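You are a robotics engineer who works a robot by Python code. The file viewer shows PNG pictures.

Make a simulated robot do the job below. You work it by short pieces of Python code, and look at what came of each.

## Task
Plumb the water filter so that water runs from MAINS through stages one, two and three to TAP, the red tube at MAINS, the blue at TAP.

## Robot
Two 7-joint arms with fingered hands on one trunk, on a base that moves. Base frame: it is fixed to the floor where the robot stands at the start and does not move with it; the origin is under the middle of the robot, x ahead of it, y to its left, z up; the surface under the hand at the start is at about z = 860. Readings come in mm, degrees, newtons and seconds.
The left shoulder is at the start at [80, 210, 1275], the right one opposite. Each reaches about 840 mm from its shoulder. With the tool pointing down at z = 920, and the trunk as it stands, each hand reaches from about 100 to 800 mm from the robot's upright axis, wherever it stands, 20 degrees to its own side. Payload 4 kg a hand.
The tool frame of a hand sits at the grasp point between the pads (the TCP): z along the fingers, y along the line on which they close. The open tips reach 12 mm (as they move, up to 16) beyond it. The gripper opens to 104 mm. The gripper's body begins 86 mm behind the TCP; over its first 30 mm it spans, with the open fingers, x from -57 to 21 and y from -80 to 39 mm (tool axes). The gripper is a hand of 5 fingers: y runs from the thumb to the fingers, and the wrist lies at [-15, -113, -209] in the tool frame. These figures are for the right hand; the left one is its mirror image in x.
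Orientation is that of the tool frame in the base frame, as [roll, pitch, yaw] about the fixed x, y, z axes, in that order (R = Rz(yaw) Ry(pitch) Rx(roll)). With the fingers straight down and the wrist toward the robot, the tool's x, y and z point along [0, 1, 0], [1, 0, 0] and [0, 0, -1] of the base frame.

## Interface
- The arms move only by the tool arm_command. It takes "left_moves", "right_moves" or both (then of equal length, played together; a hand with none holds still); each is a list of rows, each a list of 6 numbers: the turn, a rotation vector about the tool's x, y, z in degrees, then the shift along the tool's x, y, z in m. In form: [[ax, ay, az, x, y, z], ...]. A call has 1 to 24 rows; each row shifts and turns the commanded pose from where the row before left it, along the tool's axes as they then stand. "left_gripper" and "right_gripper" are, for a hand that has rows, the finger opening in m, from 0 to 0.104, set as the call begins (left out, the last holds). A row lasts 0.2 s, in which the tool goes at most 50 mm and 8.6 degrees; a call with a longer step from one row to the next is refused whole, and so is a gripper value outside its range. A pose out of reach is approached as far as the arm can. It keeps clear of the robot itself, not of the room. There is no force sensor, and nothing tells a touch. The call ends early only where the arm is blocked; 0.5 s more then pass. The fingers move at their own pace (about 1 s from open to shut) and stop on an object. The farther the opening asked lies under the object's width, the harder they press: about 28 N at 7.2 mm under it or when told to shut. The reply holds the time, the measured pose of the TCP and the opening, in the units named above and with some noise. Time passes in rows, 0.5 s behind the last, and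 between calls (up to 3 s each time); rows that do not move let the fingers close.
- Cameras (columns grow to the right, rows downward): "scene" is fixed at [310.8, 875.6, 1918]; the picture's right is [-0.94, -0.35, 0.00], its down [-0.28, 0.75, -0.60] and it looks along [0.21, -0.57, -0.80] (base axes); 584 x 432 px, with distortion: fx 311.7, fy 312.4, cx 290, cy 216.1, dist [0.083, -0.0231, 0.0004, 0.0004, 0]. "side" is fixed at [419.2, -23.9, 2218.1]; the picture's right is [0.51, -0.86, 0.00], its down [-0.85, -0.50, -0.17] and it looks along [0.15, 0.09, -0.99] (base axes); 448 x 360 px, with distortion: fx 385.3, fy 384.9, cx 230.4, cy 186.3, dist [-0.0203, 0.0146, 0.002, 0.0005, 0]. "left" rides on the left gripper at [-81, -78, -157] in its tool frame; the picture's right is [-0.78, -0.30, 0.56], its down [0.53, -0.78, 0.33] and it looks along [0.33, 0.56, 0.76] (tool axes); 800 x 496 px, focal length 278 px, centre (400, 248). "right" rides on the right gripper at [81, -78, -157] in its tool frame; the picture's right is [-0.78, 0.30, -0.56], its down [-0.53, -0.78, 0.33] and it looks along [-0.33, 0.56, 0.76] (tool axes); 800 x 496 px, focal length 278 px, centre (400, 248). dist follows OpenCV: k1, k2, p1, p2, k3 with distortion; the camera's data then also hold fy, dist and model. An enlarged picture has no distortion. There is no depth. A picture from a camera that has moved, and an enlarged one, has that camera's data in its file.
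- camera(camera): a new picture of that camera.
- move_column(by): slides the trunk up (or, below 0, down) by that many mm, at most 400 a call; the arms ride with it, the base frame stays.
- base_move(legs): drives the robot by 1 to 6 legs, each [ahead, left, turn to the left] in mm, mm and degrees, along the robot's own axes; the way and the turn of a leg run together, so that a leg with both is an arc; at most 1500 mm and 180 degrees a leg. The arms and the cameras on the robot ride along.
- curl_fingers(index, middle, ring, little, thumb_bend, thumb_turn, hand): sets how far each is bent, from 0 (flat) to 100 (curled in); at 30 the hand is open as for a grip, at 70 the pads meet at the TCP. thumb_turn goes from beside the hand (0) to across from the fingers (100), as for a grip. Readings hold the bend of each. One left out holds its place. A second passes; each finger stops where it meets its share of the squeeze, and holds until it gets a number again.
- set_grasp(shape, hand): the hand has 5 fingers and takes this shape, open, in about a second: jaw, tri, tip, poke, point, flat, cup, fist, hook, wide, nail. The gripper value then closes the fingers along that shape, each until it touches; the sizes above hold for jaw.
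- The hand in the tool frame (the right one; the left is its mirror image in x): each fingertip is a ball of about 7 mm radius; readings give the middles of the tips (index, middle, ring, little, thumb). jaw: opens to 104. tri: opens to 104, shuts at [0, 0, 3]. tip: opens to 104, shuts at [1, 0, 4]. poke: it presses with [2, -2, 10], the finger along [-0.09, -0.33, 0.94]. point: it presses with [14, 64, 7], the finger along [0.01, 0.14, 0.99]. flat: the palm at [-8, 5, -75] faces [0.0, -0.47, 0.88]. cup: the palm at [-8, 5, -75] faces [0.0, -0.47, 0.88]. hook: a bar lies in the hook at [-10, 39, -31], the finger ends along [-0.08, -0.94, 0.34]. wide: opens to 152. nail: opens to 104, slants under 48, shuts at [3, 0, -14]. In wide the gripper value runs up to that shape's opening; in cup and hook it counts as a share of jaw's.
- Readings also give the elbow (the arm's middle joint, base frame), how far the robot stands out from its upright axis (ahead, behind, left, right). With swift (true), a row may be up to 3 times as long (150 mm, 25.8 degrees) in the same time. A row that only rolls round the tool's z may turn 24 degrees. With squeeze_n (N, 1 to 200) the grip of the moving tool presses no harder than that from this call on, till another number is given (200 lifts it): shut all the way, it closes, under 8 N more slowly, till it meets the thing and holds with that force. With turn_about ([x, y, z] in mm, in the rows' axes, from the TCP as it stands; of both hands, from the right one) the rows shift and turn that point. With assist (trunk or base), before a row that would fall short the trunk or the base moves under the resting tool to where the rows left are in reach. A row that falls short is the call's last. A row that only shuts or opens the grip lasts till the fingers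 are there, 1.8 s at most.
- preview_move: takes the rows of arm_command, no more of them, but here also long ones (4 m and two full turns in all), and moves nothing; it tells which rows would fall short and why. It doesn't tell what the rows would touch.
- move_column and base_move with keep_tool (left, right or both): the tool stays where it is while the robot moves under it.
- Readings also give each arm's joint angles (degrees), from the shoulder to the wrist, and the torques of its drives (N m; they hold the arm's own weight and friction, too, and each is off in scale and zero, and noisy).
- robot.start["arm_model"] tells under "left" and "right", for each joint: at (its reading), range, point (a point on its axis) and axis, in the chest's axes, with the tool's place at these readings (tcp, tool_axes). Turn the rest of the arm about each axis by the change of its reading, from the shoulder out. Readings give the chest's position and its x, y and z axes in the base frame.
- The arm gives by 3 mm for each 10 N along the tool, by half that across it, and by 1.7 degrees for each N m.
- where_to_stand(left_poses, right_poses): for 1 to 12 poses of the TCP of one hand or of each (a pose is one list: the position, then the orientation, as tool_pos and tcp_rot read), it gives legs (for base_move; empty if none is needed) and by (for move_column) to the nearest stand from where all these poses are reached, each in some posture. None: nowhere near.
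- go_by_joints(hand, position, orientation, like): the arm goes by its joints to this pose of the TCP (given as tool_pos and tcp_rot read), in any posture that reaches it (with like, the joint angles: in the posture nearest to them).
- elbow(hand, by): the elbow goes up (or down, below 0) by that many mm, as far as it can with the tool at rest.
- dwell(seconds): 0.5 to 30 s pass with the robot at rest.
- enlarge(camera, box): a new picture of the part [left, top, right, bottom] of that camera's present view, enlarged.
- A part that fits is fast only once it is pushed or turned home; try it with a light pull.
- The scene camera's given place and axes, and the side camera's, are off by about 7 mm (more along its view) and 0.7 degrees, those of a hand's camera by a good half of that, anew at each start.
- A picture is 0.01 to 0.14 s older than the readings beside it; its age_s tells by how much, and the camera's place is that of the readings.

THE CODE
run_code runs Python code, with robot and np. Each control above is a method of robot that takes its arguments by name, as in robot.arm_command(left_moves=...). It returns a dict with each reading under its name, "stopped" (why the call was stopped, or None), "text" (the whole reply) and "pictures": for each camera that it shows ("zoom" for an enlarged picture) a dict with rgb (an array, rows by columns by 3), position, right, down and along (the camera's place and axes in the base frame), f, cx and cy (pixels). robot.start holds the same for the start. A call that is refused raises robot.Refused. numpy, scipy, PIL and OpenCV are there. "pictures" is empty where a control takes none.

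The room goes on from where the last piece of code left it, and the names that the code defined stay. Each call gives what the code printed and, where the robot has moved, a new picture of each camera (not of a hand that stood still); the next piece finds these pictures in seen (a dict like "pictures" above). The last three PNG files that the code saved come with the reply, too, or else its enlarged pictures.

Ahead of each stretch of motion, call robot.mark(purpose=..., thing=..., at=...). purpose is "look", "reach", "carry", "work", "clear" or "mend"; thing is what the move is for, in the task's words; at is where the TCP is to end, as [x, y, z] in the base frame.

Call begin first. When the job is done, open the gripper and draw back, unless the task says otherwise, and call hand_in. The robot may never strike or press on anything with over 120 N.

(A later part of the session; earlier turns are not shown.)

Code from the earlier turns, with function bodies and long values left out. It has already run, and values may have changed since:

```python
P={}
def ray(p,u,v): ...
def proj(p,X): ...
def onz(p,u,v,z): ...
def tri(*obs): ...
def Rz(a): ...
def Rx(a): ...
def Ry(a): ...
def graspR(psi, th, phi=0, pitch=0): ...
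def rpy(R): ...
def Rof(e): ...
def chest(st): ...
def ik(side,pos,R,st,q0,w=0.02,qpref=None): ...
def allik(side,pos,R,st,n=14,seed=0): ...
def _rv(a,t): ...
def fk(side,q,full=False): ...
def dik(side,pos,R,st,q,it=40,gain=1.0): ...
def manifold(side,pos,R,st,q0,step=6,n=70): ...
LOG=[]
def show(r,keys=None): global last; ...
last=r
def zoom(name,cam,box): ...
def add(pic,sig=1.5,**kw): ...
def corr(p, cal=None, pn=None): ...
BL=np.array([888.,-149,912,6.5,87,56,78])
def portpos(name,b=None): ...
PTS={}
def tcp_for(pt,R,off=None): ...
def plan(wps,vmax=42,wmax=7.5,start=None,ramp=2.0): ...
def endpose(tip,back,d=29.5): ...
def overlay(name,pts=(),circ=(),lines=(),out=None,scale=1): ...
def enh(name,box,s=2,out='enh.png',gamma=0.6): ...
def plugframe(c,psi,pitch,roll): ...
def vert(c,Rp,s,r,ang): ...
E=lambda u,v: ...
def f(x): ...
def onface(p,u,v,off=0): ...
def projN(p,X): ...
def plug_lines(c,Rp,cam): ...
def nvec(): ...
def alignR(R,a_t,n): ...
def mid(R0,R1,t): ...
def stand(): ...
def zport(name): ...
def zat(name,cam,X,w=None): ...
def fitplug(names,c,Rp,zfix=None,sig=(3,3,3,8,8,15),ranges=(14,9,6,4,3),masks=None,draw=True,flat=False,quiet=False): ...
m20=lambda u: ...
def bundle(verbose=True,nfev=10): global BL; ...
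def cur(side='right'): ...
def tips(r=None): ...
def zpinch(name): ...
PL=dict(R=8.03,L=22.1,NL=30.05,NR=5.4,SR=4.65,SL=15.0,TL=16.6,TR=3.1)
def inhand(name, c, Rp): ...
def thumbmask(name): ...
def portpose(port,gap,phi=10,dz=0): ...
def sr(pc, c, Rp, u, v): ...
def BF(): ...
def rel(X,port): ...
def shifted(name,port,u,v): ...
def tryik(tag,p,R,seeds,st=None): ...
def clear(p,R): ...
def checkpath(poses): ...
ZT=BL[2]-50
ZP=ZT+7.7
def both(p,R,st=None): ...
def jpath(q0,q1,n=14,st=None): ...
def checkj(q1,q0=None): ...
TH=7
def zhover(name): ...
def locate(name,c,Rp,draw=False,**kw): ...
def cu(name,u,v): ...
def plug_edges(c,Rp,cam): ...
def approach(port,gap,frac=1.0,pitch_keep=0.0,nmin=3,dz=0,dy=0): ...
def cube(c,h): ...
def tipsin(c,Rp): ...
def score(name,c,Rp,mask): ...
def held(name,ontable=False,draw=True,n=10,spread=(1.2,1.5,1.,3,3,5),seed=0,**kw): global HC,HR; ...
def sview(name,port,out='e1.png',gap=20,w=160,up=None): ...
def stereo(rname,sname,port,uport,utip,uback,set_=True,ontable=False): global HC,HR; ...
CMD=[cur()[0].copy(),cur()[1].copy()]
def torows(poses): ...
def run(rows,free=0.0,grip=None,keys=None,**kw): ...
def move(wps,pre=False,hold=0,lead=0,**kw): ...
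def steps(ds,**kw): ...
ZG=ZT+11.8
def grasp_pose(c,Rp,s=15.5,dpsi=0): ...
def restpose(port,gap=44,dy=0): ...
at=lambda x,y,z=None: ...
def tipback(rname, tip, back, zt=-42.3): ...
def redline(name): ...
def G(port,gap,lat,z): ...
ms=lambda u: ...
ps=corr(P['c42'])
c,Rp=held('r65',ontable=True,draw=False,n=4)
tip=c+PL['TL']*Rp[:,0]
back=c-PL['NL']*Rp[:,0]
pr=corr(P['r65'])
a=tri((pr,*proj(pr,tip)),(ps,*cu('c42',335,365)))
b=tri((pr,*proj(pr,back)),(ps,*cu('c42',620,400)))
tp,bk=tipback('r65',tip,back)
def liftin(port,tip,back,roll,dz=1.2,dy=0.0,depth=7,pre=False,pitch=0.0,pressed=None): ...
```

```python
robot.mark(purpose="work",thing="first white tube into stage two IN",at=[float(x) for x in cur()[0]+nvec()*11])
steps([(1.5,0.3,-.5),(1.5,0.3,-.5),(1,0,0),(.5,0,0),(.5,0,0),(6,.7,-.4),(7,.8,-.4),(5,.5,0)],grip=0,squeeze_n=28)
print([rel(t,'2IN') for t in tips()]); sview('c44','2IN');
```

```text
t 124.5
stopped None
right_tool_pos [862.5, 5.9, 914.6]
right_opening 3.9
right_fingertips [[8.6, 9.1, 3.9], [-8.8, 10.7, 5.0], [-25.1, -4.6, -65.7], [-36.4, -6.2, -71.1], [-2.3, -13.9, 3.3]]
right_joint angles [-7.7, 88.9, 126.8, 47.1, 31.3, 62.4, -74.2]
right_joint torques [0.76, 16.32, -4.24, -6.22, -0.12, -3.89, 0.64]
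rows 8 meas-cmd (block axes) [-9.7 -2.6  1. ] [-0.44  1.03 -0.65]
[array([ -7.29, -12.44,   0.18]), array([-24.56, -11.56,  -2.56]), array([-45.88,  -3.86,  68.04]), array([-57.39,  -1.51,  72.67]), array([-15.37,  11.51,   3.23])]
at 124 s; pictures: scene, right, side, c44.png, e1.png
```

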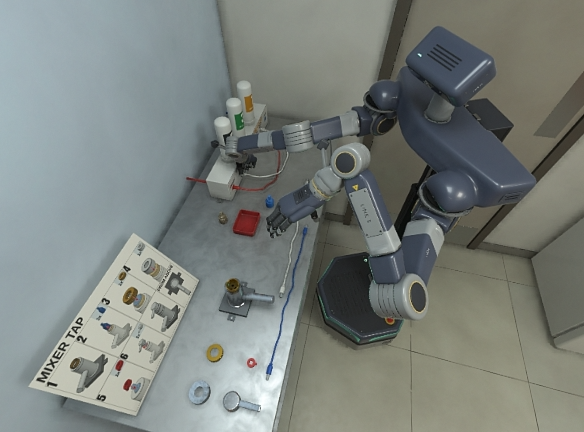

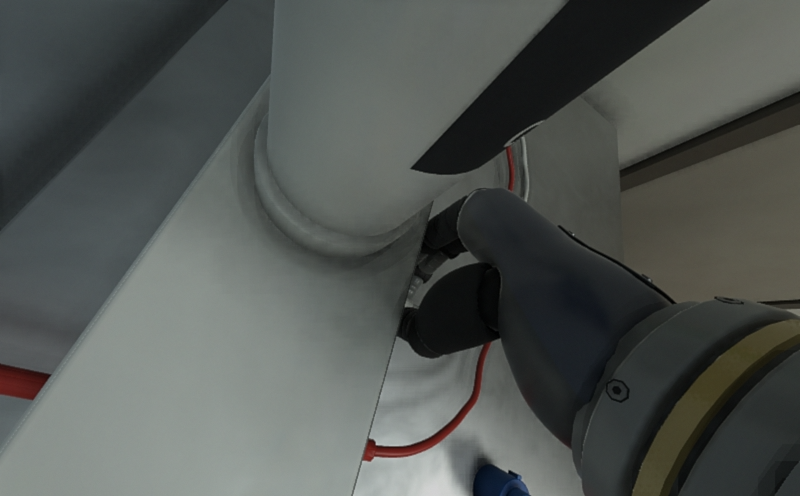

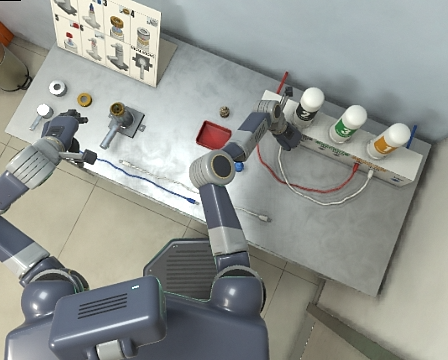

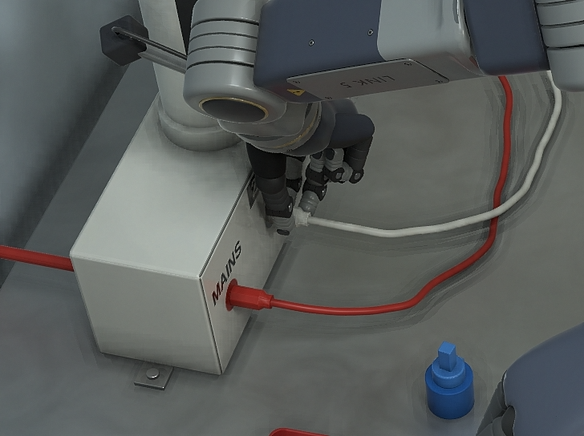

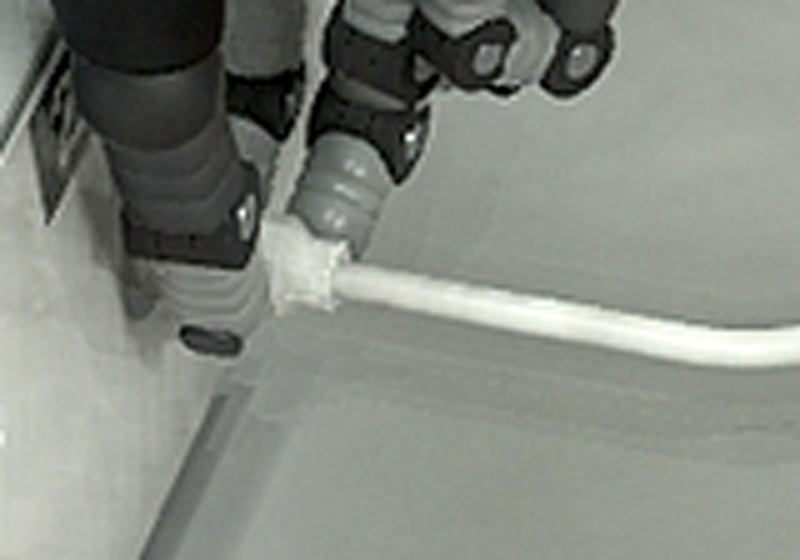

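```python
print(cur()); print(CMD)
print(last['text'])
```

```text
(array([862.5,   5.9, 914.6]), array([[ 1.  , -0.  ,  0.08],
       [-0.01, -0.99,  0.14],
       [ 0.08, -0.15, -0.99]]))
[array([871.8 ,   9.68, 913.6 ]), array([[ 1.  ,  0.01,  0.1 ],
       [-0.  , -0.99,  0.16],
       [ 0.1 , -0.16, -0.98]])]
t: 124.5
left_tool_pos: [461.4, 438.0, 1278.7]
left_tcp_rot: [-179.9, 0.1, 122.1]
left_opening: 103.7
left_shape: jaw
left_bend: [30.0, 30.0, 30.0, 30.0, 30.0, 97.0]
left_fingertips: [[-6.6, 57.4, 3.3], [10.5, 59.0, 3.8], [27.9, 60.6, -0.2], [43.2, 57.1, -19.5], [0.1, -58.5, 2.2]]
left_joint angles: [42.9, 98.8, -46.2, 102.7, 75.1, -111.1, 52.0]
left_joint torques: [0.0, 10.81, 3.77, -1.95, -0.73, 0.53, 0.06]
left_elbow: [189.5, 552.3, 1304.9]
right_tool_pos: [862.5, 5.9, 914.6]
right_tcp_rot: [-171.6, -4.7, -0.8]
right_opening: 3.9
right_shape: tri
right_bend: [69.0, 68.0, 100.0, 100.0, 66.0, 100.0]
right_fingertips: [[8.6, 9.1, 3.9], [-8.8, 10.7, 5.0], [-25.1, -4.6, -65.7], [-36.4, -6.2, -71.1], [-2.3, -13.9, 3.3]]
right_joint angles: [-7.7, 88.9, 126.8, 47.1, 31.3, 62.4, -74.2]
right_joint torques: [0.76, 16.32, -4.24, -6.22, -0.12, -3.89, 0.64]
right_elbow: [566.6, 109.2, 1279.9]
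right joints allow a turn about the tool's z of: [30.0, -50.0]
trunk travel left (down, up): [-650.0, 190.0]
robot x, y, heading: [169.7, 43.4, 31.9]
stands out: [634.0, 270.0, 502.0, 447.0]
chest position: [166.7, 43.6, 1272.2]
chest axes: [[0.8482, 0.5296, 0.0009], [-0.5296, 0.8482, -0.0022], [-0.0019, 0.0014, 1.0]]
at 124 s; pictures: none, as the robot has not moved
```

```python
robot.mark(purpose='work',thing='white tube plug in stage 2 IN (light pull check)',at=[float(x) for x in cur()[0]])
steps([(-6,-1,.5),(-5,-1,.5),(-4,0,0)])
print(sview('c45','2IN'))
zpinch('r68')
```

```text
t 125.4
stopped None
right_tool_pos [860.8, 5.8, 915.6]
right_opening 3.7
right_fingertips [[8.6, 9.1, 3.9], [-7.9, 9.7, 4.6], [-25.1, -4.6, -65.7], [-36.4, -6.2, -71.1], [-0.9, -14.2, 3.3]]
right_joint angles [-9.9, 90.5, 127.0, 52.1, 31.8, 58.8, -75.2]
right_joint torques [-0.2, 12.73, -1.84, -0.85, -0.22, -0.22, 0.03]
rows 3 meas-cmd (block axes) [ 3.6 -0.5  1. ] [-0.18 -0.11 -0.01]
(241, 164, 5)
at 125 s; pictures: scene, left, side, c45.png, e1.png, r68.png
```

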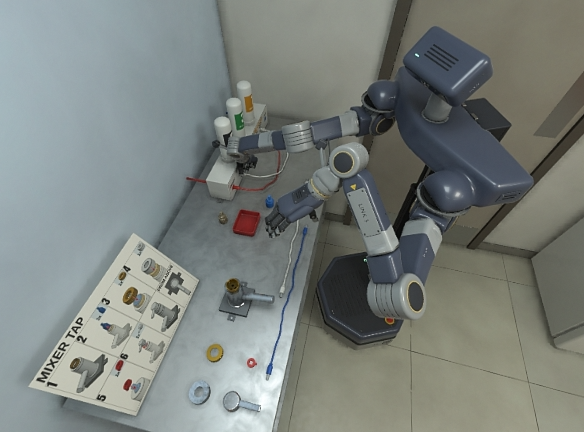

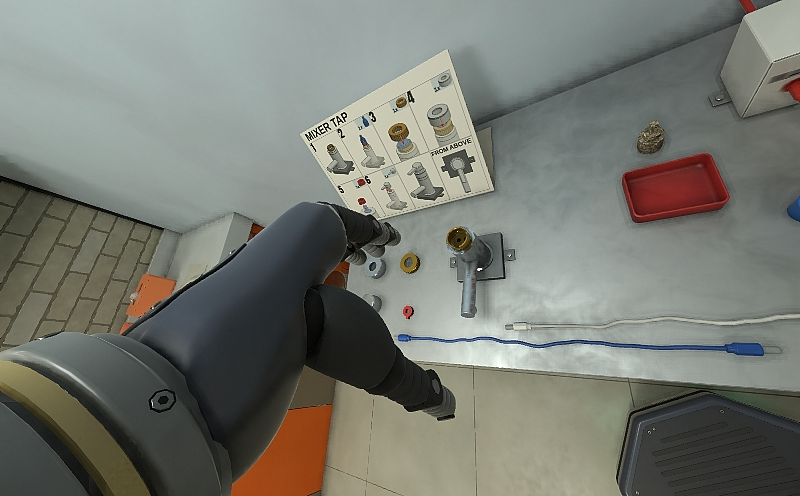

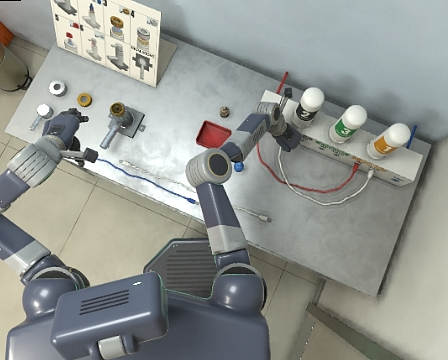

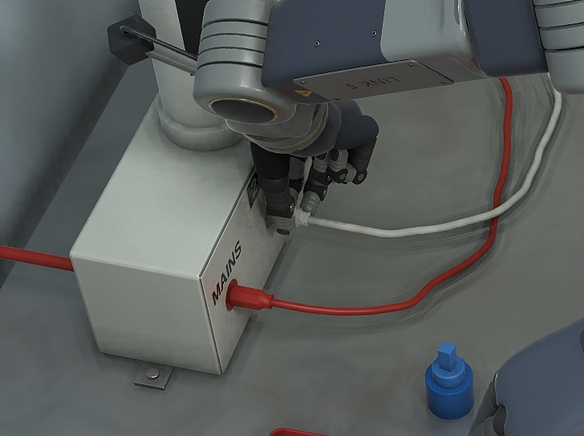

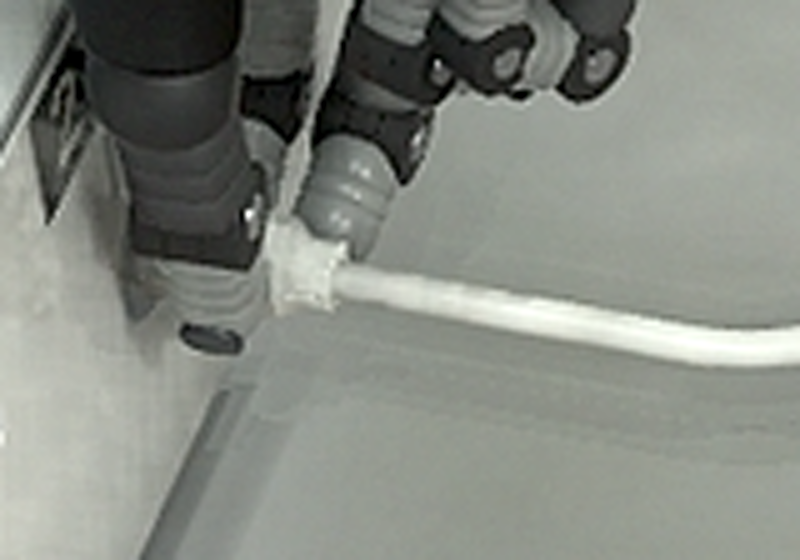

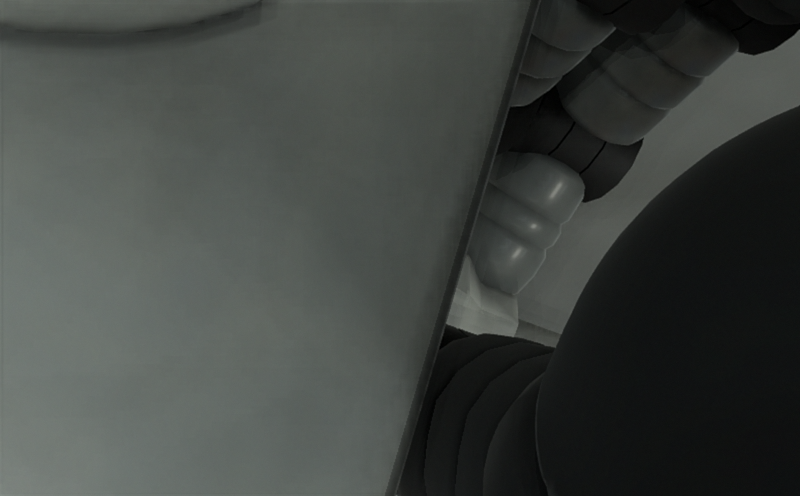

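```python
for l in LOG:
    if l.get('t',0)>70 and 'right_tool_pos' in l: print(l['t'],np.round(l['right_tool_pos']),np.round(l['right_tcp_rot']),np.round(l['right_joint angles']),l['robot x, y, heading'],round(l['chest position'][2]))
print(PTS['w2Rt'],PTS['w2Rb'],PTS['w1Rt'],PTS['w1Rb'])
zat('s12','side',np.array([583,-80,ZP]),w=75)
zat('s13','side',np.array([720,-120,ZP]),w=190)
```

```text
71.0 [ 764. -328.  873.] [178.  -7. -70.] [  40.   59.   40.   27.  -66. -104.  136.] [170.0, 43.4, 31.9] 1275
74.3 [ 832. -270.  874.] [177.  -6.   3.] [ 22.  36.  30.  65. -53. -77.  73.] [169.9, 43.4, 31.9] 1275
76.4 [ 882. -266.  913.] [-169.   -5.   -0.] [ 30.  53.  33.  50. -48. -83.  68.] [169.9, 43.4, 31.9] 1275
78.3 [ 896. -267.  919.] [-169.   -4.   -1.] [ 32.  58.  32.  42. -50. -82.  72.] [169.8, 43.4, 31.9] 1275
79.6 [ 888. -265.  910.] [-169.   -5.   -0.] [ 30.  54.  32.  49. -48. -83.  69.] [170.1, 43.4, 31.9] 1275
81.9 [ 897. -266.  911.] [-169.   -4.   -0.] [ 32.  57.  32.  42. -49. -82.  72.] [169.7, 43.4, 31.9] 1276
83.1 [ 888. -265.  911.] [-169.   -5.   -0.] [ 30.  54.  32.  48. -48. -83.  69.] [170.1, 43.4, 31.9] 1276
85.8 [ 887. -267.  911.] [-169.   -5.   -0.] [ 30.  54.  32.  48. -48. -83.  69.] [169.9, 43.4, 31.9] 1276
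86.8 [ 892. -268.  913.] [-169.   -4.   -1.] [ 32.  57.  32.  41. -50. -82.  72.] [169.6, 43.4, 31.8] 1274
88.1 [ 890. -265.  912.] [-169.   -5.   -0.] [ 30.  54.  32.  48. -48. -83.  70.] [170.3, 43.4, 31.9] 1274
92.7 [ 638. -158.  910.] [177.  -7. -84.] [  -9.   57.   84.   78.  -89. -113.  134.] [170.0, 43.4, 31.9] 1275
94.1 [ 644. -155.  874.] [177.  -7. -83.] [  -8.   61.   96.   73.  -95. -102.  138.] [170.0, 43.4, 31.9] 1275
96.2 [ 643. -155.  873.] [177.  -7. -83.] [  -8.   61.   96.   73.  -95. -102.  138.] [170.0, 43.4, 31.9] 1275
99.6 [ 840. -325.  873.] [177.  -7.   1.] [ 14.  56.  78.  59. -86. -54.  64.] [170.0, 43.4, 31.9] 1274
101.7 [ 886. -317.  916.] [174.  -7.   0.] [ 19.  62.  71.  48. -94. -60.  73.] [169.9, 43.4, 31.9] 1275
103.6 [ 896. -321.  915.] [174.  -6.  -1.] [ 23.  64.  68.  39. -97. -62.  78.] [169.5, 43.4, 31.8] 1274
104.7 [ 900. -316.  916.] [174.  -6.  -1.] [ 23.  64.  67.  39. -97. -63.  79.] [170.0, 43.3, 31.9] 1274
105.4 [ 901. -316.  917.] [174.  -6.  -1.] [ 23.  64.  67.  38. -97. -63.  80.] [169.9, 43.4, 31.9] 1275
106.6 [ 900. -315.  917.] [174.  -8.   1.] [ 20.  63.  71.  45. -96. -59.  75.] [170.3, 43.4, 31.9] 1274
111.7 [573.  42. 903.] [177.  -7. 109.] [-90.  53. 139. 130.   4. -65. -53.] [170.0, 43.4, 31.9] 1275
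114.5 [602.  49. 873.] [177.  -7. 100.] [-84.  55. 135. 122.  -2. -53. -48.] [170.0, 43.4, 31.9] 1275
116.2 [602.  45. 873.] [177.  -7. 100.] [-84.  54. 136. 122.  -1. -54. -48.] [170.0, 43.4, 31.9] 1275
120.3 [819.   3. 872.] [177.  -7.   4.] [-17.  84. 130.  55.  20.  56. -62.] [170.0, 43.4, 31.9] 1274
122.4 [848.   4. 915.] [-171.   -6.   -0.] [-11.  91. 128.  55.  32.  57. -76.] [169.9, 43.4, 31.9] 1272
124.5 [862.   6. 915.] [-172.   -5.   -1.] [ -8.  89. 127.  47.  31.  62. -74.] [169.7, 43.4, 31.9] 1272
125.4 [861.   6. 916.] [-171.   -6.   -0.] [-10.  90. 127.  52.  32.  59. -75.] [170.4, 43.5, 31.9] 1272
[ 586.14 -100.26  867.63] [578.95 -53.82 868.06] [ 644.13 -189.81  868.14] [ 639.62 -143.17  866.7 ]
at 125 s; pictures: s12.png, s13.png
```

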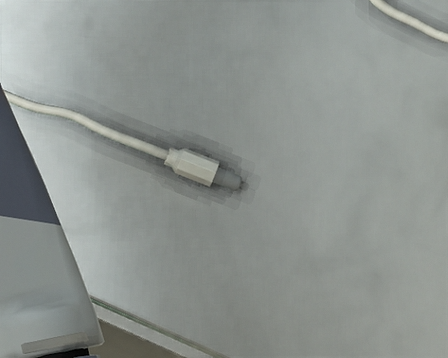

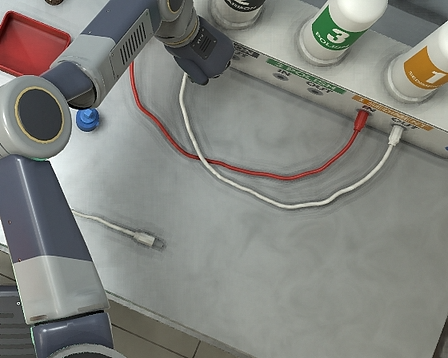

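```python
ps=corr(P['s12'])
t_=onz(ps,244,184,ZP); b_=onz(ps,167,157,ZP); print(t_,b_,np.linalg.norm(t_-b_))
tipw=PTS['w2Rt']; backw=PTS['w2Rb']
a=(tipw-backw); a[2]=0; a/=np.linalg.norm(a); psi=np.degrees(np.arctan2(a[1],a[0])); print(psi)
c=tipw-a*PL['TL']; c[2]=ZP
cW,RW=plugframe(c,psi,0,0)
pg,Rg=grasp_pose(cW,RW,15.5); print(pg)
n=nvec(); p0,R0=cur(); CMD[0],CMD[1]=p0.copy(),R0.copy()
ph=pg+[0,0,35]
wps=[(p0-n*8+[0,0,18],R0),(p0-n*65+[0,0,55],R0),((p0+ph)/2+[-30,0,50],mid(R0,Rg,.5)),(ph,Rg)]
poses=move(wps,pre=True,lead=2)
checkpath(poses)
q=last['right_joint angles']
for p,R in poses:
    q,err,el,mg=dik('right',p,R,stand(),q); print(p.round(0),q.round(0),round(err,1),el.round(0),round(mg))
```

```text
[ 587.82 -101.24  867.48] [578.41 -54.22 867.48] 47.95103355227092
-81.19018239684284
[581.46 -69.05 871.58]
18 rows; every row is in reach
clearance [np.float64(4.8), np.float64(8.1), np.float64(29.4), np.float64(44.2), np.float64(52.1), np.float64(54.8), np.float64(57.9), np.float64(62.9), np.float64(71.0), np.float64(83.6), np.float64(100.6), np.float64(120.3), np.float64(129.7), np.float64(133.3), np.float64(139.1), np.float64(145.0), np.float64(147.4)] (np.float64(4.8), ('block', 8))
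[861.   6. 916.] [-15.  77.  97.  51.  67.  70. -85.] 0.0 [ 535.  134. 1205.] 45
[858.   5. 925.] [-16.  75.  91.  53.  73.  74. -88.] 0.0 [ 527.  136. 1193.] 41
[839.   3. 948.] [-20.  76.  89.  61.  75.  75. -92.] 0.0 [ 510.  150. 1198.] 40
[806.  -0. 968.] [-27.  77.  90.  72.  75.  75. -97.] 0.0 [ 482.  169. 1206.] 40
[779.  -5. 970.] [-30.  78.  92.  77.  73.  77. -94.] 0.0 [ 467.  177. 1210.] 38
[760. -10. 970.] [-32.  79.  94.  78.  70.  79. -87.] 0.0 [ 462.  180. 1217.] 36
[742. -15. 968.] [-32.  81.  96.  79.  67.  81. -81.] 0.0 [ 461.  182. 1225.] 34
[726. -20. 966.] [-32.  82.  99.  79.  64.  83. -75.] 0.0 [ 462.  183. 1233.] 32
[710. -25. 964.] [-31.  83. 101.  80.  62.  85. -69.] 0.0 [ 464.  183. 1240.] 30
[693. -31. 961.] [-31.  84. 103.  81.  61.  86. -63.] 0.0 [ 467.  183. 1246.] 29
[675. -37. 958.] [-31.  85. 106.  82.  60.  88. -58.] 0.0 [ 469.  182. 1251.] 27
[657. -43. 951.] [-30.  85. 108.  84.  60.  89. -53.] 0.0 [ 473.  181. 1253.] 26
[638. -49. 942.] [-29.  85. 110.  86.  61.  89. -48.] 0.0 [ 477.  179. 1253.] 26
[619. -55. 931.] [-28.  84. 113.  87.  63.  90. -43.] 0.0 [ 482.  176. 1250.] 25
[600. -62. 919.] [-27.  83. 115.  89.  65.  90. -39.] 0.0 [ 488.  172. 1245.] 25
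[586. -67. 910.] [-26.  82. 116.  90.  67.  90. -37.] 0.0 [ 493.  169. 1239.] 25
[581. -69. 907.] [-25.  82. 117.  90.  68.  90. -36.] 0.0 [ 494.  168. 1237.] 25
at 125 s; pictures: scene, side
```

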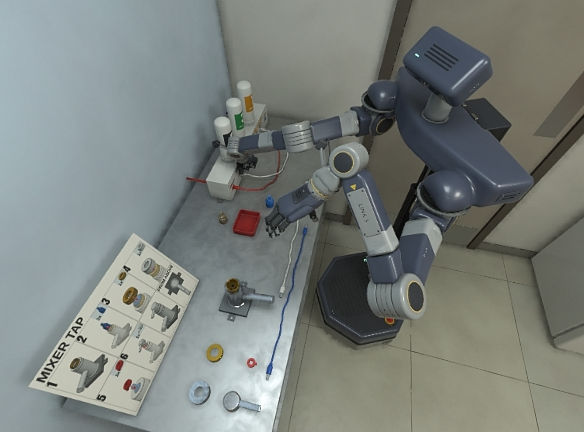

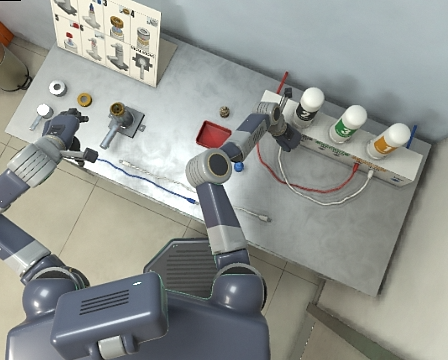

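```python
CMD[0]=p0-BF()@np.array([3.6,-.5,1.0])
HC0=np.array([16.3,-5,6.5])
def portp(port,gap,roll,z=None):
    R=graspR(BL[3],TH,roll); p=portpos(port)-nvec()*(gap+PL['TL'])-R@HC0
    if z is not None: p[2]=z
    return p,R
def longprev(wps,start=None):
    poses=[start or (CMD[0],CMD[1])]+list(wps); rows=torows(poses)
    r=robot.preview_move(right_moves=rows); print(r['text'].split('\n')[0][:600])
w2=wps+[(pg,Rg),(at(700,-110,ZT+30),mid(Rg,graspR(BL[3],TH,-3),.6)),portp('3IN',27,-3,ZG),portp('3IN',0,12),portp('3IN',-25,12)]
longprev(w2)
for p,R in w2[4:]:
    q,err,el,mg=dik('right',p,R,stand(),q); print(p.round(0),q.round(0),round(err,1),el.round(0),round(mg),clear(p,R))
for port in ('3IN','2OUT','3OUT','TAP'):
    print(port,[(r,clear(*portp(port,-16,r))) for r in (-8,-3,0,4,8,12,16)])
```

```text
every row is in reach
[581. -69. 872.] [-25.  76. 118.  86.  72.  89. -34.] 0.0 [ 494.  163. 1208.] 26 (np.float64(147.4), ('can', 2))
[ 700. -110.  890.] [-29.  67. 103.  81.  69.  75. -73.] 0.0 [ 468.  160. 1161.] 40 (np.float64(88.5), ('can', 0))
[ 834. -135.  872.] [ -15.   61.   91.   66.   79.   57. -102.] 0.0 [ 513.  112. 1125.] 56 (np.float64(0.5), ('can', 0))
[ 861. -133.  913.] [  -5.   70.   89.   65.   90.   64. -118.] 0.0 [ 562.   92. 1169.] 51 (np.float64(17.6), ('block', 8))
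[ 886. -130.  913.] [  -1.   70.   85.   57.   90.   66. -113.] 0.0 [ 575.   75. 1167.] 49 (np.float64(-7.4), ('block', 8))
3IN [(-8, (np.float64(-44.5), ('can', 0))), (-3, (np.float64(-29.5), ('can', 0))), (0, (np.float64(-20.1), ('can', 0))), (4, (np.float64(-7.2), ('can', 0))), (8, (np.float64(1.6), ('block', 8))), (12, (np.float64(1.6), ('block', 8))), (16, (np.float64(1.6), ('block', 8)))]
2OUT [(-8, (np.float64(1.6), ('block', 8))), (-3, (np.float64(1.6), ('block', 8))), (0, (np.float64(1.6), ('block', 8))), (4, (np.float64(-5.8), ('can', 0))), (8, (np.float64(-19.0), ('can', 0))), (12, (np.float64(-32.5), ('can', 0))), (16, (np.float64(-45.5), ('can', 0)))]
3OUT [(-8, (np.float64(1.6), ('block', 8))), (-3, (np.float64(1.6), ('block', 8))), (0, (np.float64(1.6), ('block', 8))), (4, (np.float64(-5.8), ('can', 0))), (8, (np.float64(-19.0), ('can', 0))), (12, (np.float64(-32.4), ('can', 0))), (16, (np.float64(-45.4), ('can', 0)))]
TAP [(-8, (np.float64(-36.5), ('can', 0))), (-3, (np.float64(-21.4), ('can', 0))), (0, (np.float64(-12.0), ('can', 0))), (4, (np.float64(0.8), ('can', 0))), (8, (np.float64(1.6), ('block', 8))), (12, (np.float64(2.1), ('block', 8))), (16, (np.float64(2.9), ('block', 8)))]
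at 125 s; pictures: scene, side
```

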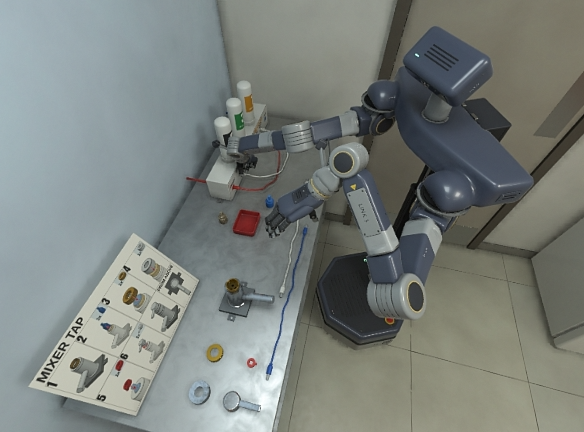

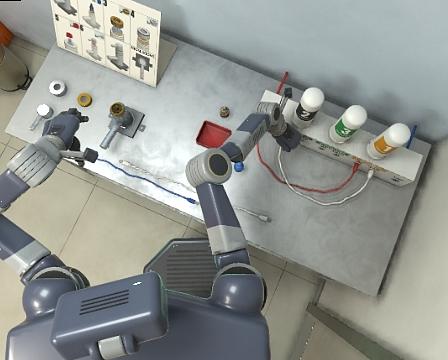

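```python
robot.mark(purpose='reach',thing='second white tube, right plug',at=[float(x) for x in pg])
move(wps,lead=2,grip=30,free=0.7)
zhover('r69')
cW,RW=locate('r69',cW,RW,ranges=(22,14,9,6,4,3),draw=True)
zat('c46','scene',portpos('2IN')-nvec()*40)
```

```text
t 130.3
stopped None
right_tool_pos [582.8, -68.4, 906.8]
right_opening 31.1
right_fingertips [[9.0, 21.6, 4.5], [-8.3, 22.2, 4.0], [-25.2, -7.4, -55.6], [-36.4, -7.4, -62.4], [-0.1, -22.9, 3.3]]
right_joint angles [-18.2, 92.9, 129.5, 90.6, 53.7, 78.4, -29.7]
right_joint torques [0.35, 10.01, -1.9, 0.84, -0.41, 0.34, 0.06]
rows 18 meas-cmd (block axes) [1.4 0.5 0.2] [-0.01 -0.02 -0.18]
['r69'] front [583.31 -82.84 867.49] yaw/pitch/roll [-80.9   -0.01  -2.02] inl 96 / 133 sd [0.07 0.08 0.1  0.4  0.19 1.67]
at 130 s; pictures: scene, right, side, r69.png, o_r69.png, c46.png
```

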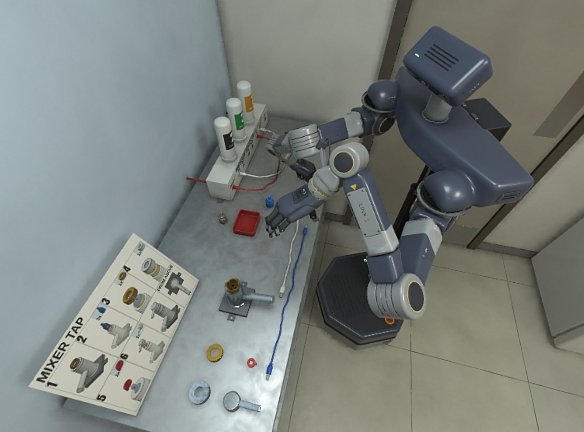

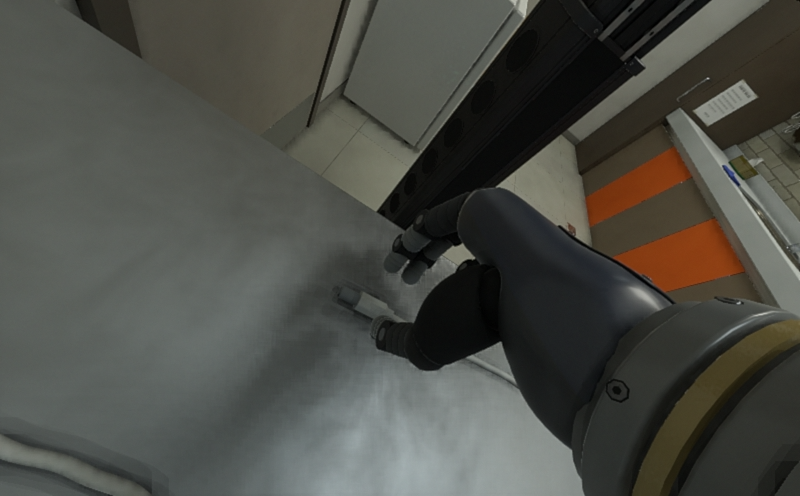

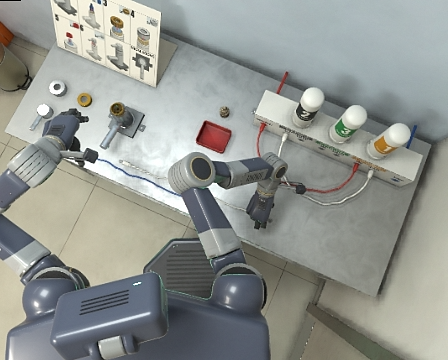

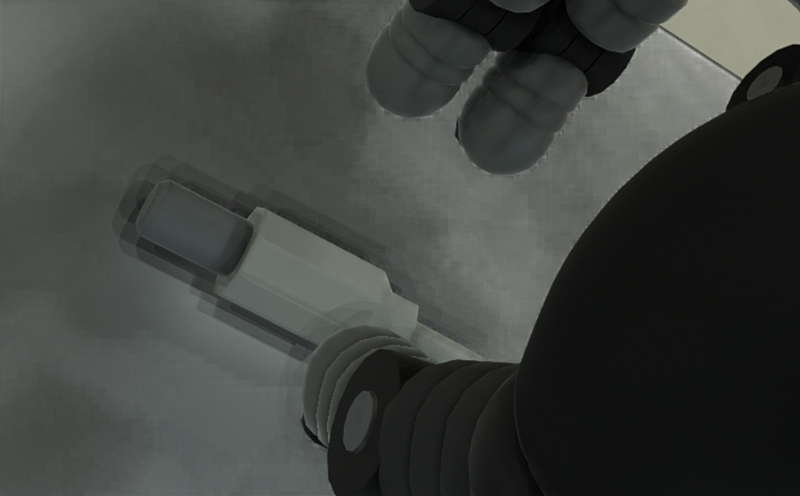

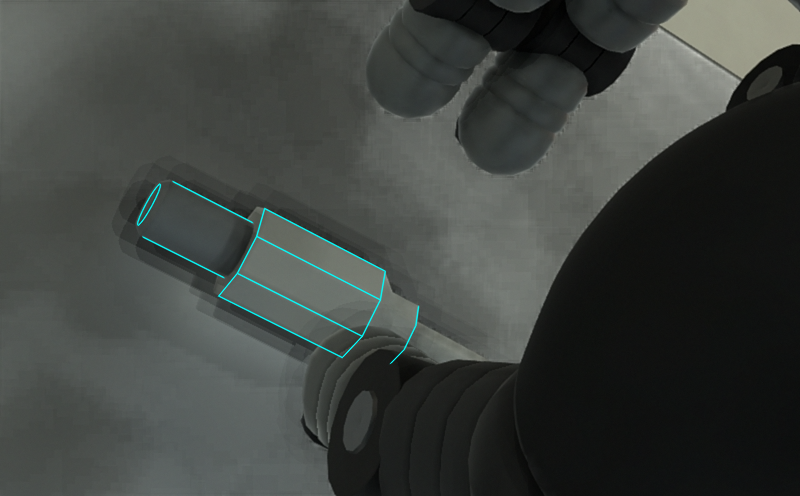

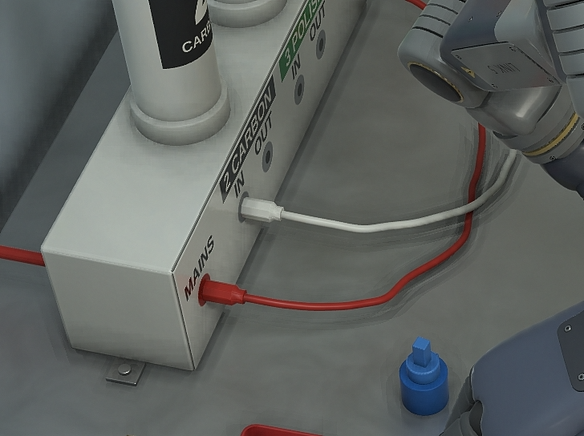

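```python
pg,Rg=grasp_pose(cW,RW,15.5); print(pg)
move([(pg+[0,0,10],Rg),(pg,Rg)],vmax=14,ramp=1.5)
zpinch('r70')
c2,R2=locate('r70',cW,RW,draw=True)
print(tipsin(c2,R2))
```

```text
[580.95 -67.15 871.58]
t 131.4
stopped None
right_tool_pos [581.9, -66.7, 873.5]
right_opening 31.2
right_fingertips [[9.0, 21.6, 4.5], [-8.3, 22.2, 4.0], [-25.2, -7.4, -55.6], [-36.4, -7.4, -62.4], [-0.4, -23.8, 2.3]]
right_joint angles [-18.4, 85.5, 130.5, 85.9, 58.9, 77.3, -29.3]
right_joint torques [-0.08, 9.35, -1.2, 1.14, -0.22, 0.28, 0.03]
rows 4 meas-cmd (block axes) [1.  0.3 1.9] [-0.21  0.07  0.12]
['r70'] front [582.96 -83.38 867.51] yaw/pitch/roll [-81.21  -0.07  -0.31] inl 90 / 133 sd [0.06 0.08 0.1  0.29 0.18 1.16]
[array([ -7. , -20.2,   3.8]), array([-24.2, -21. ,   2.2]), array([-16.9,  25.1,   2.4])]
at 131 s; pictures: scene, right, side, r70.png, o_r70.png
```

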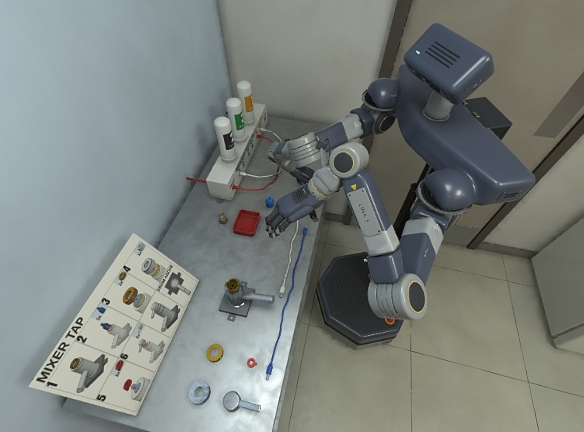

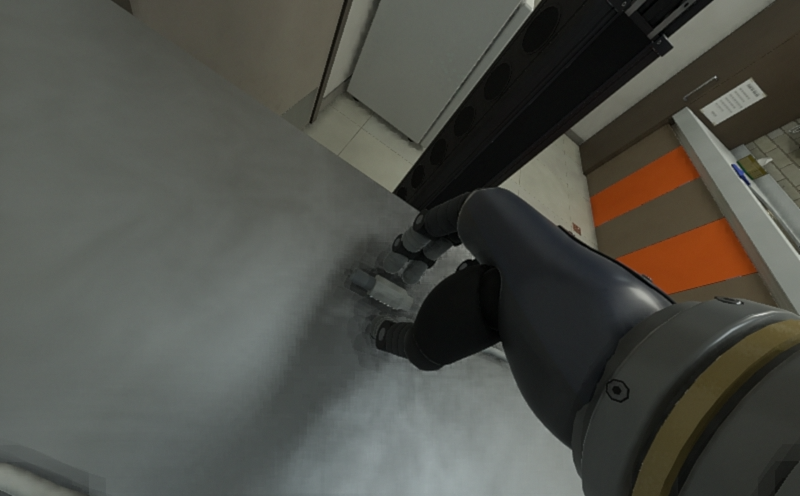

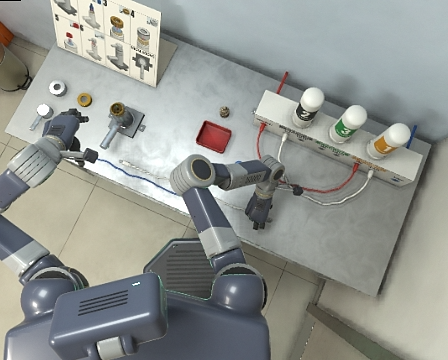

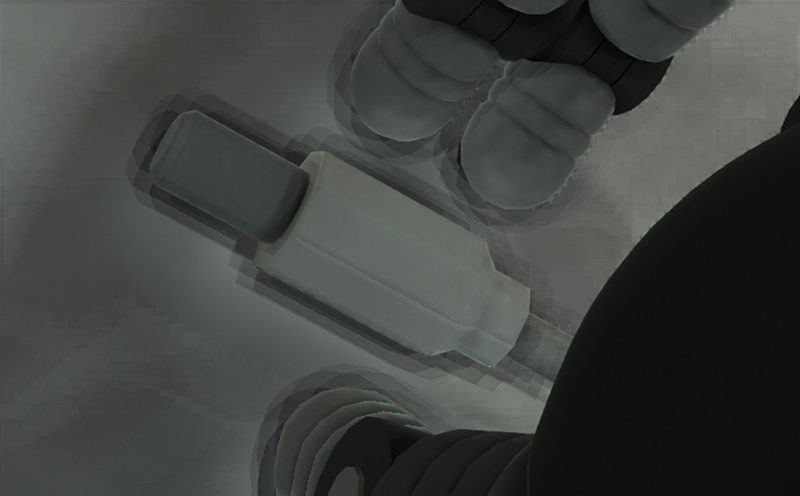

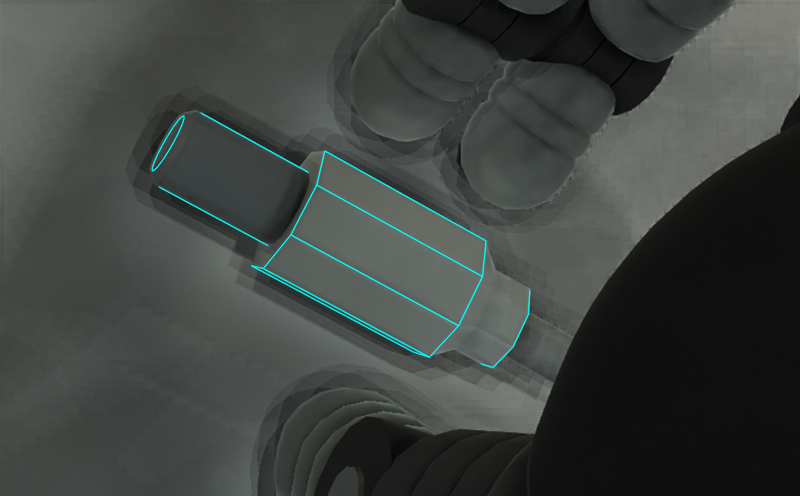

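```python
steps([(0,0,0)]*5,grip=0,squeeze_n=10)
zpinch('r71')
p,R=cur(); HC=np.array([16.3,-5,6.5]); HR=R.T@Rz(-81.2)@Rx(-3)
c,Rp=held('r71',ontable=True,n=12)
zat('s14','side',np.array([780,-120,ZP]),w=130)
```

```text
t 133.4
stopped None
right_tool_pos [582.0, -66.8, 873.4]
right_opening 8.5
right_fingertips [[8.0, 10.1, 3.7], [-7.7, 10.6, 4.1], [-24.8, -7.3, -63.1], [-36.2, -8.1, -68.3], [-0.2, -16.4, 3.5]]
right_joint angles [-18.2, 85.5, 130.5, 85.9, 58.9, 77.3, -29.3]
right_joint torques [0.28, 8.93, -1.28, 0.96, -0.17, 0.15, 0.05]
rows 5 meas-cmd (block axes) [1.1 0.2 1.8] [-0.11 -0.03  0.24]
['r71'] front [587.74 -85.23 868.3 ] yaw/pitch/roll [-79.21   0.    -8.53] inl 71 / 133 sd [0.19 0.29 0.8  0.39 0.21 1.47]
score 799 in hand [18.36 -2.94  7.28] [ 0.99 -0.03  0.12] tip [33.93 -3.34  9.2 ] fingers [array([-11. , -12.6,   2.9]), array([-26.6, -12.8,   0.6]), array([-18.5,  14. ,   0.8])]
at 133 s; pictures: scene, right, side, r71.png, o_r71.png, s14.png
```

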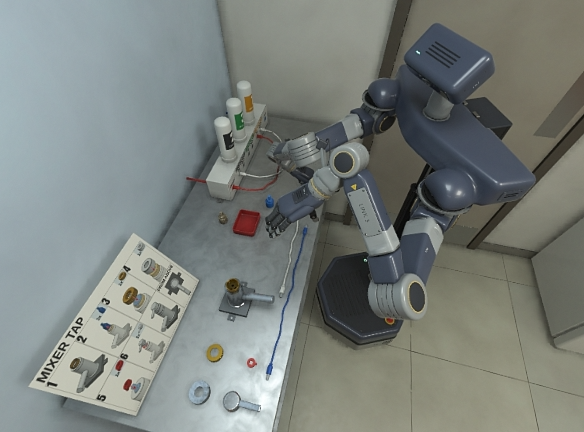

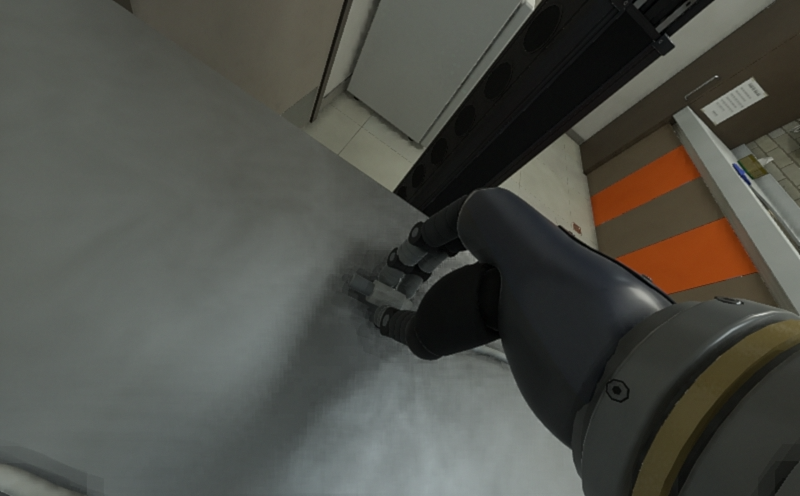

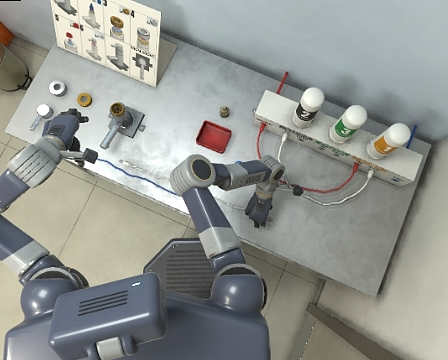

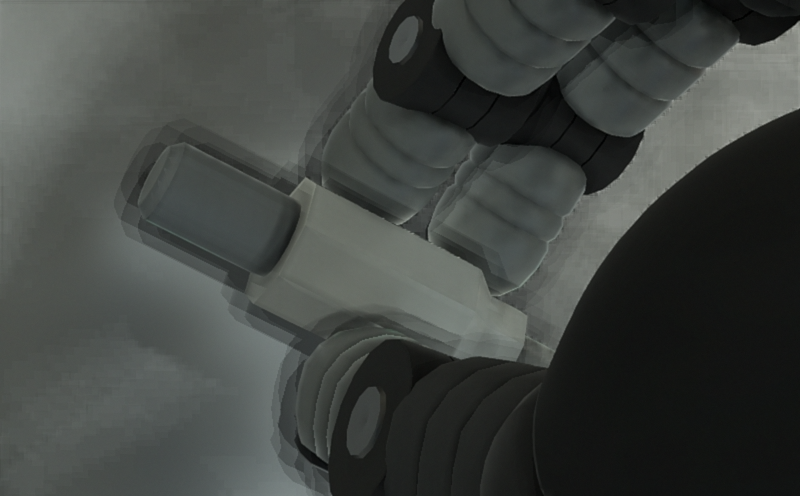

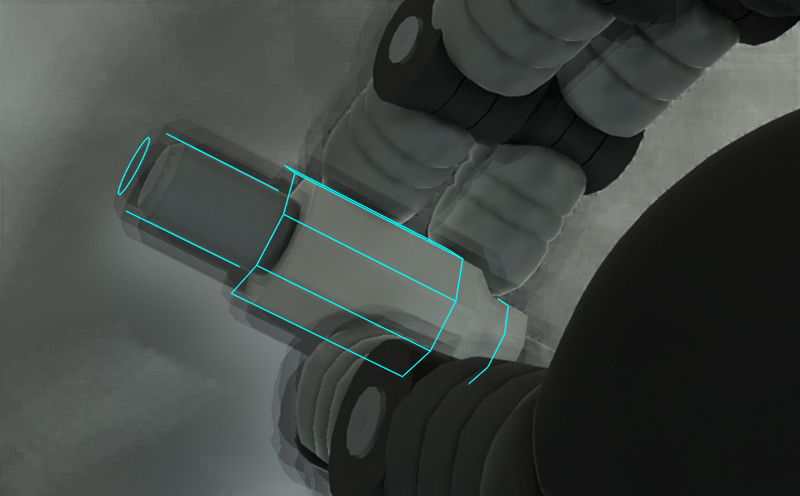

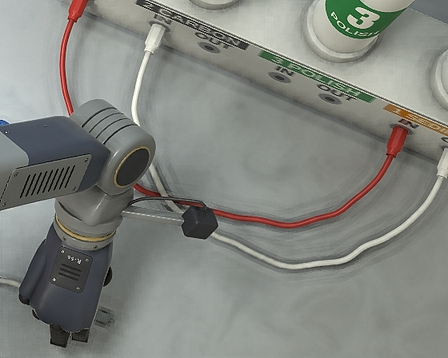

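```python
p,R=cur(); HC=np.array([15.6,-3.2,7.0]); HR=R.T@Rz(-79.2)@Rx(0)
c,Rp=held('r71',ontable=True,n=14,spread=(.5,.7,.5,2,2,10),seed=2)
ps=corr(P['s14'])
for nm,pts in dict(white=[(150,50),(137,100),(140,150),(180,210),(230,245),(290,263),(340,258),(400,235)],red=[(150,195),(200,210),(250,219),(295,224),(340,208),(380,180)]).items():
    print(nm,[rel(onz(ps,u,v,ZT+6),'3IN')[:2].round(0) for u,v in pts])
```

```text
['r71'] front [587.73 -82.85 869.14] yaw/pitch/roll [-79.44  -0.01  36.73] inl 91 / 133 sd [0.15 0.47 0.23 0.34 0.24 1.3 ]
score 1105 in hand [16.14 -3.27  6.14] [ 0.99 -0.02  0.12] tip [31.71 -3.61  8.07] fingers [array([ -8.7, -13.1,   2.1]), array([-24.2, -13.4,  -0.2]), array([-16.2,  13.5,  -0.1])]
white [array([-13., 133.]), array([-69., 125.]), array([-118.,  101.]), array([-161.,   38.]), array([-174.,  -24.]), array([-166.,  -89.]), array([-140., -135.]), array([ -92., -184.])]
red [array([-159.,   73.]), array([-152.,   18.]), array([-140.,  -33.]), array([-125.,  -79.]), array([ -90., -116.]), array([ -45., -143.])]
at 133 s; pictures: o_r71.png
```

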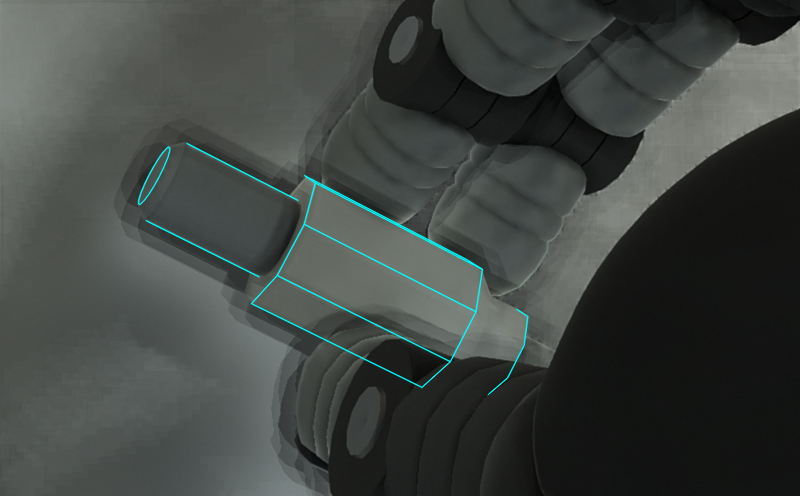

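```python
HR=HR@Rx(-45)
p1,R1=restpose('3IN',gap=42); R0=CMD[1].copy(); p0=CMD[0].copy(); print(p1)
wps=[(at(590,-85),mid(R0,R1,.08)),(at(625,-125),mid(R0,R1,.42)),(G('3IN',225,2,ZT+26),mid(R0,R1,.75)),(G('3IN',190,0,ZT+37),mid(R0,R1,.92)),(G('3IN',135,0,ZT+35),R1),(G('3IN',98,0,ZT+19),R1),(p1,R1)]
for w in wps: print(w[0].round(0))
poses=move(wps,pre=True,vmax=38,wmax=8.2,ramp=1.5); checkpath(poses)
for p,R in poses: print(rel(p,'3IN').round(0),round(p[2]-ZT))
```

```text
[ 819.47 -134.77  872.38]
[590. -85. 877.]
[ 625. -125.  877.]
[ 669. -148.  886.]
[ 704. -146.  897.]
[ 759. -139.  895.]
[ 796. -135.  879.]
[ 819. -135.  872.]
15 rows; every row is in reach
clearance [np.float64(148.2), np.float64(147.5), np.float64(147.4), np.float64(150.1), np.float64(154.5), np.float64(157.0), np.float64(150.2), np.float64(145.5), np.float64(142.1), np.float64(136.6), np.float64(127.7), np.float64(115.8), np.float64(86.5), np.float64(55.2), np.float64(23.3), np.float64(12.5)] (np.float64(12.5), ('can', 0))
[-303.   93.  -38.] 12
[-301.   85.  -36.] 15
[-293.   67.  -33.] 18
[-286.   54.  -33.] 18
[-278.   43.  -33.] 18
[-270.   34.  -33.] 18
[-261.   24.  -32.] 18
[-251.   15.  -31.] 20
[-239.    7.  -28.] 22
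[-226.    2.  -24.] 26
[-210.    1.  -18.] 32
[-189.   -0.  -13.] 37
[-153.   -0.  -14.] 36
[-119.    0.  -21.] 29
[-86.  -1. -35.] 15
[-75.  -3. -38.] 13
at 133 s; pictures: scene, side
```

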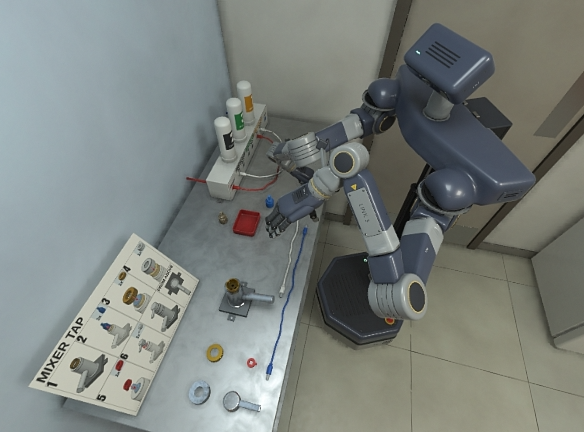

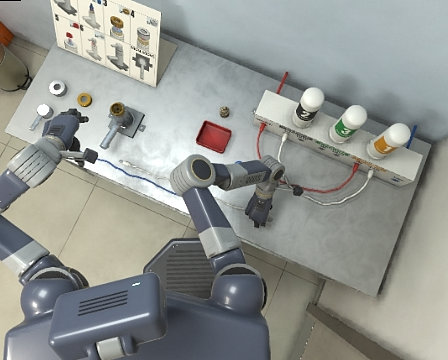

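```python
robot.mark(purpose='carry',thing='second white tube, right plug to stage 3 IN',at=[float(x) for x in p1])
move(wps,vmax=38,wmax=8.2,ramp=1.5)
zpinch('r72')
c,Rp=held('r72',ontable=True,n=14,spread=(.8,1,.5,2,2,10))
print(sview('c47','3IN',gap=40))
```

```text
t 136.9
stopped None
right_tool_pos [820.5, -135.1, 873.5]
right_opening 9.2
right_fingertips [[8.7, 10.2, 3.7], [-9.3, 10.1, 4.6], [-25.3, -4.6, -64.1], [-37.5, -5.5, -69.7], [-1.4, -15.9, 2.9]]
right_joint angles [-10.6, 79.9, 121.1, 68.8, 39.5, 38.8, -87.7]
right_joint torques [0.06, 10.12, -2.53, -0.02, -0.16, -0.22, 0.1]
rows 15 meas-cmd (block axes) [ 1.  -0.4  1.1] [ 0.32  0.29 -0.13]
['r72'] front [ 835.95 -130.34  869.13] yaw/pitch/roll [ 8.26 -0.02 -6.76] inl 101 / 133 sd [0.15 0.18 0.48 0.34 0.2  1.13]
score 1162 in hand [15.24 -3.46  6.03] [ 0.99 -0.05  0.12] tip [30.81 -4.22  7.83] fingers [array([ -7.4, -13.2,   2.2]), array([-25.2, -12.4,  -0.8]), array([-16.3,  13.3,   0.6])]
(215, 160, 5)
at 137 s; pictures: scene, right, side, o_r72.png, c47.png, e1.png
```

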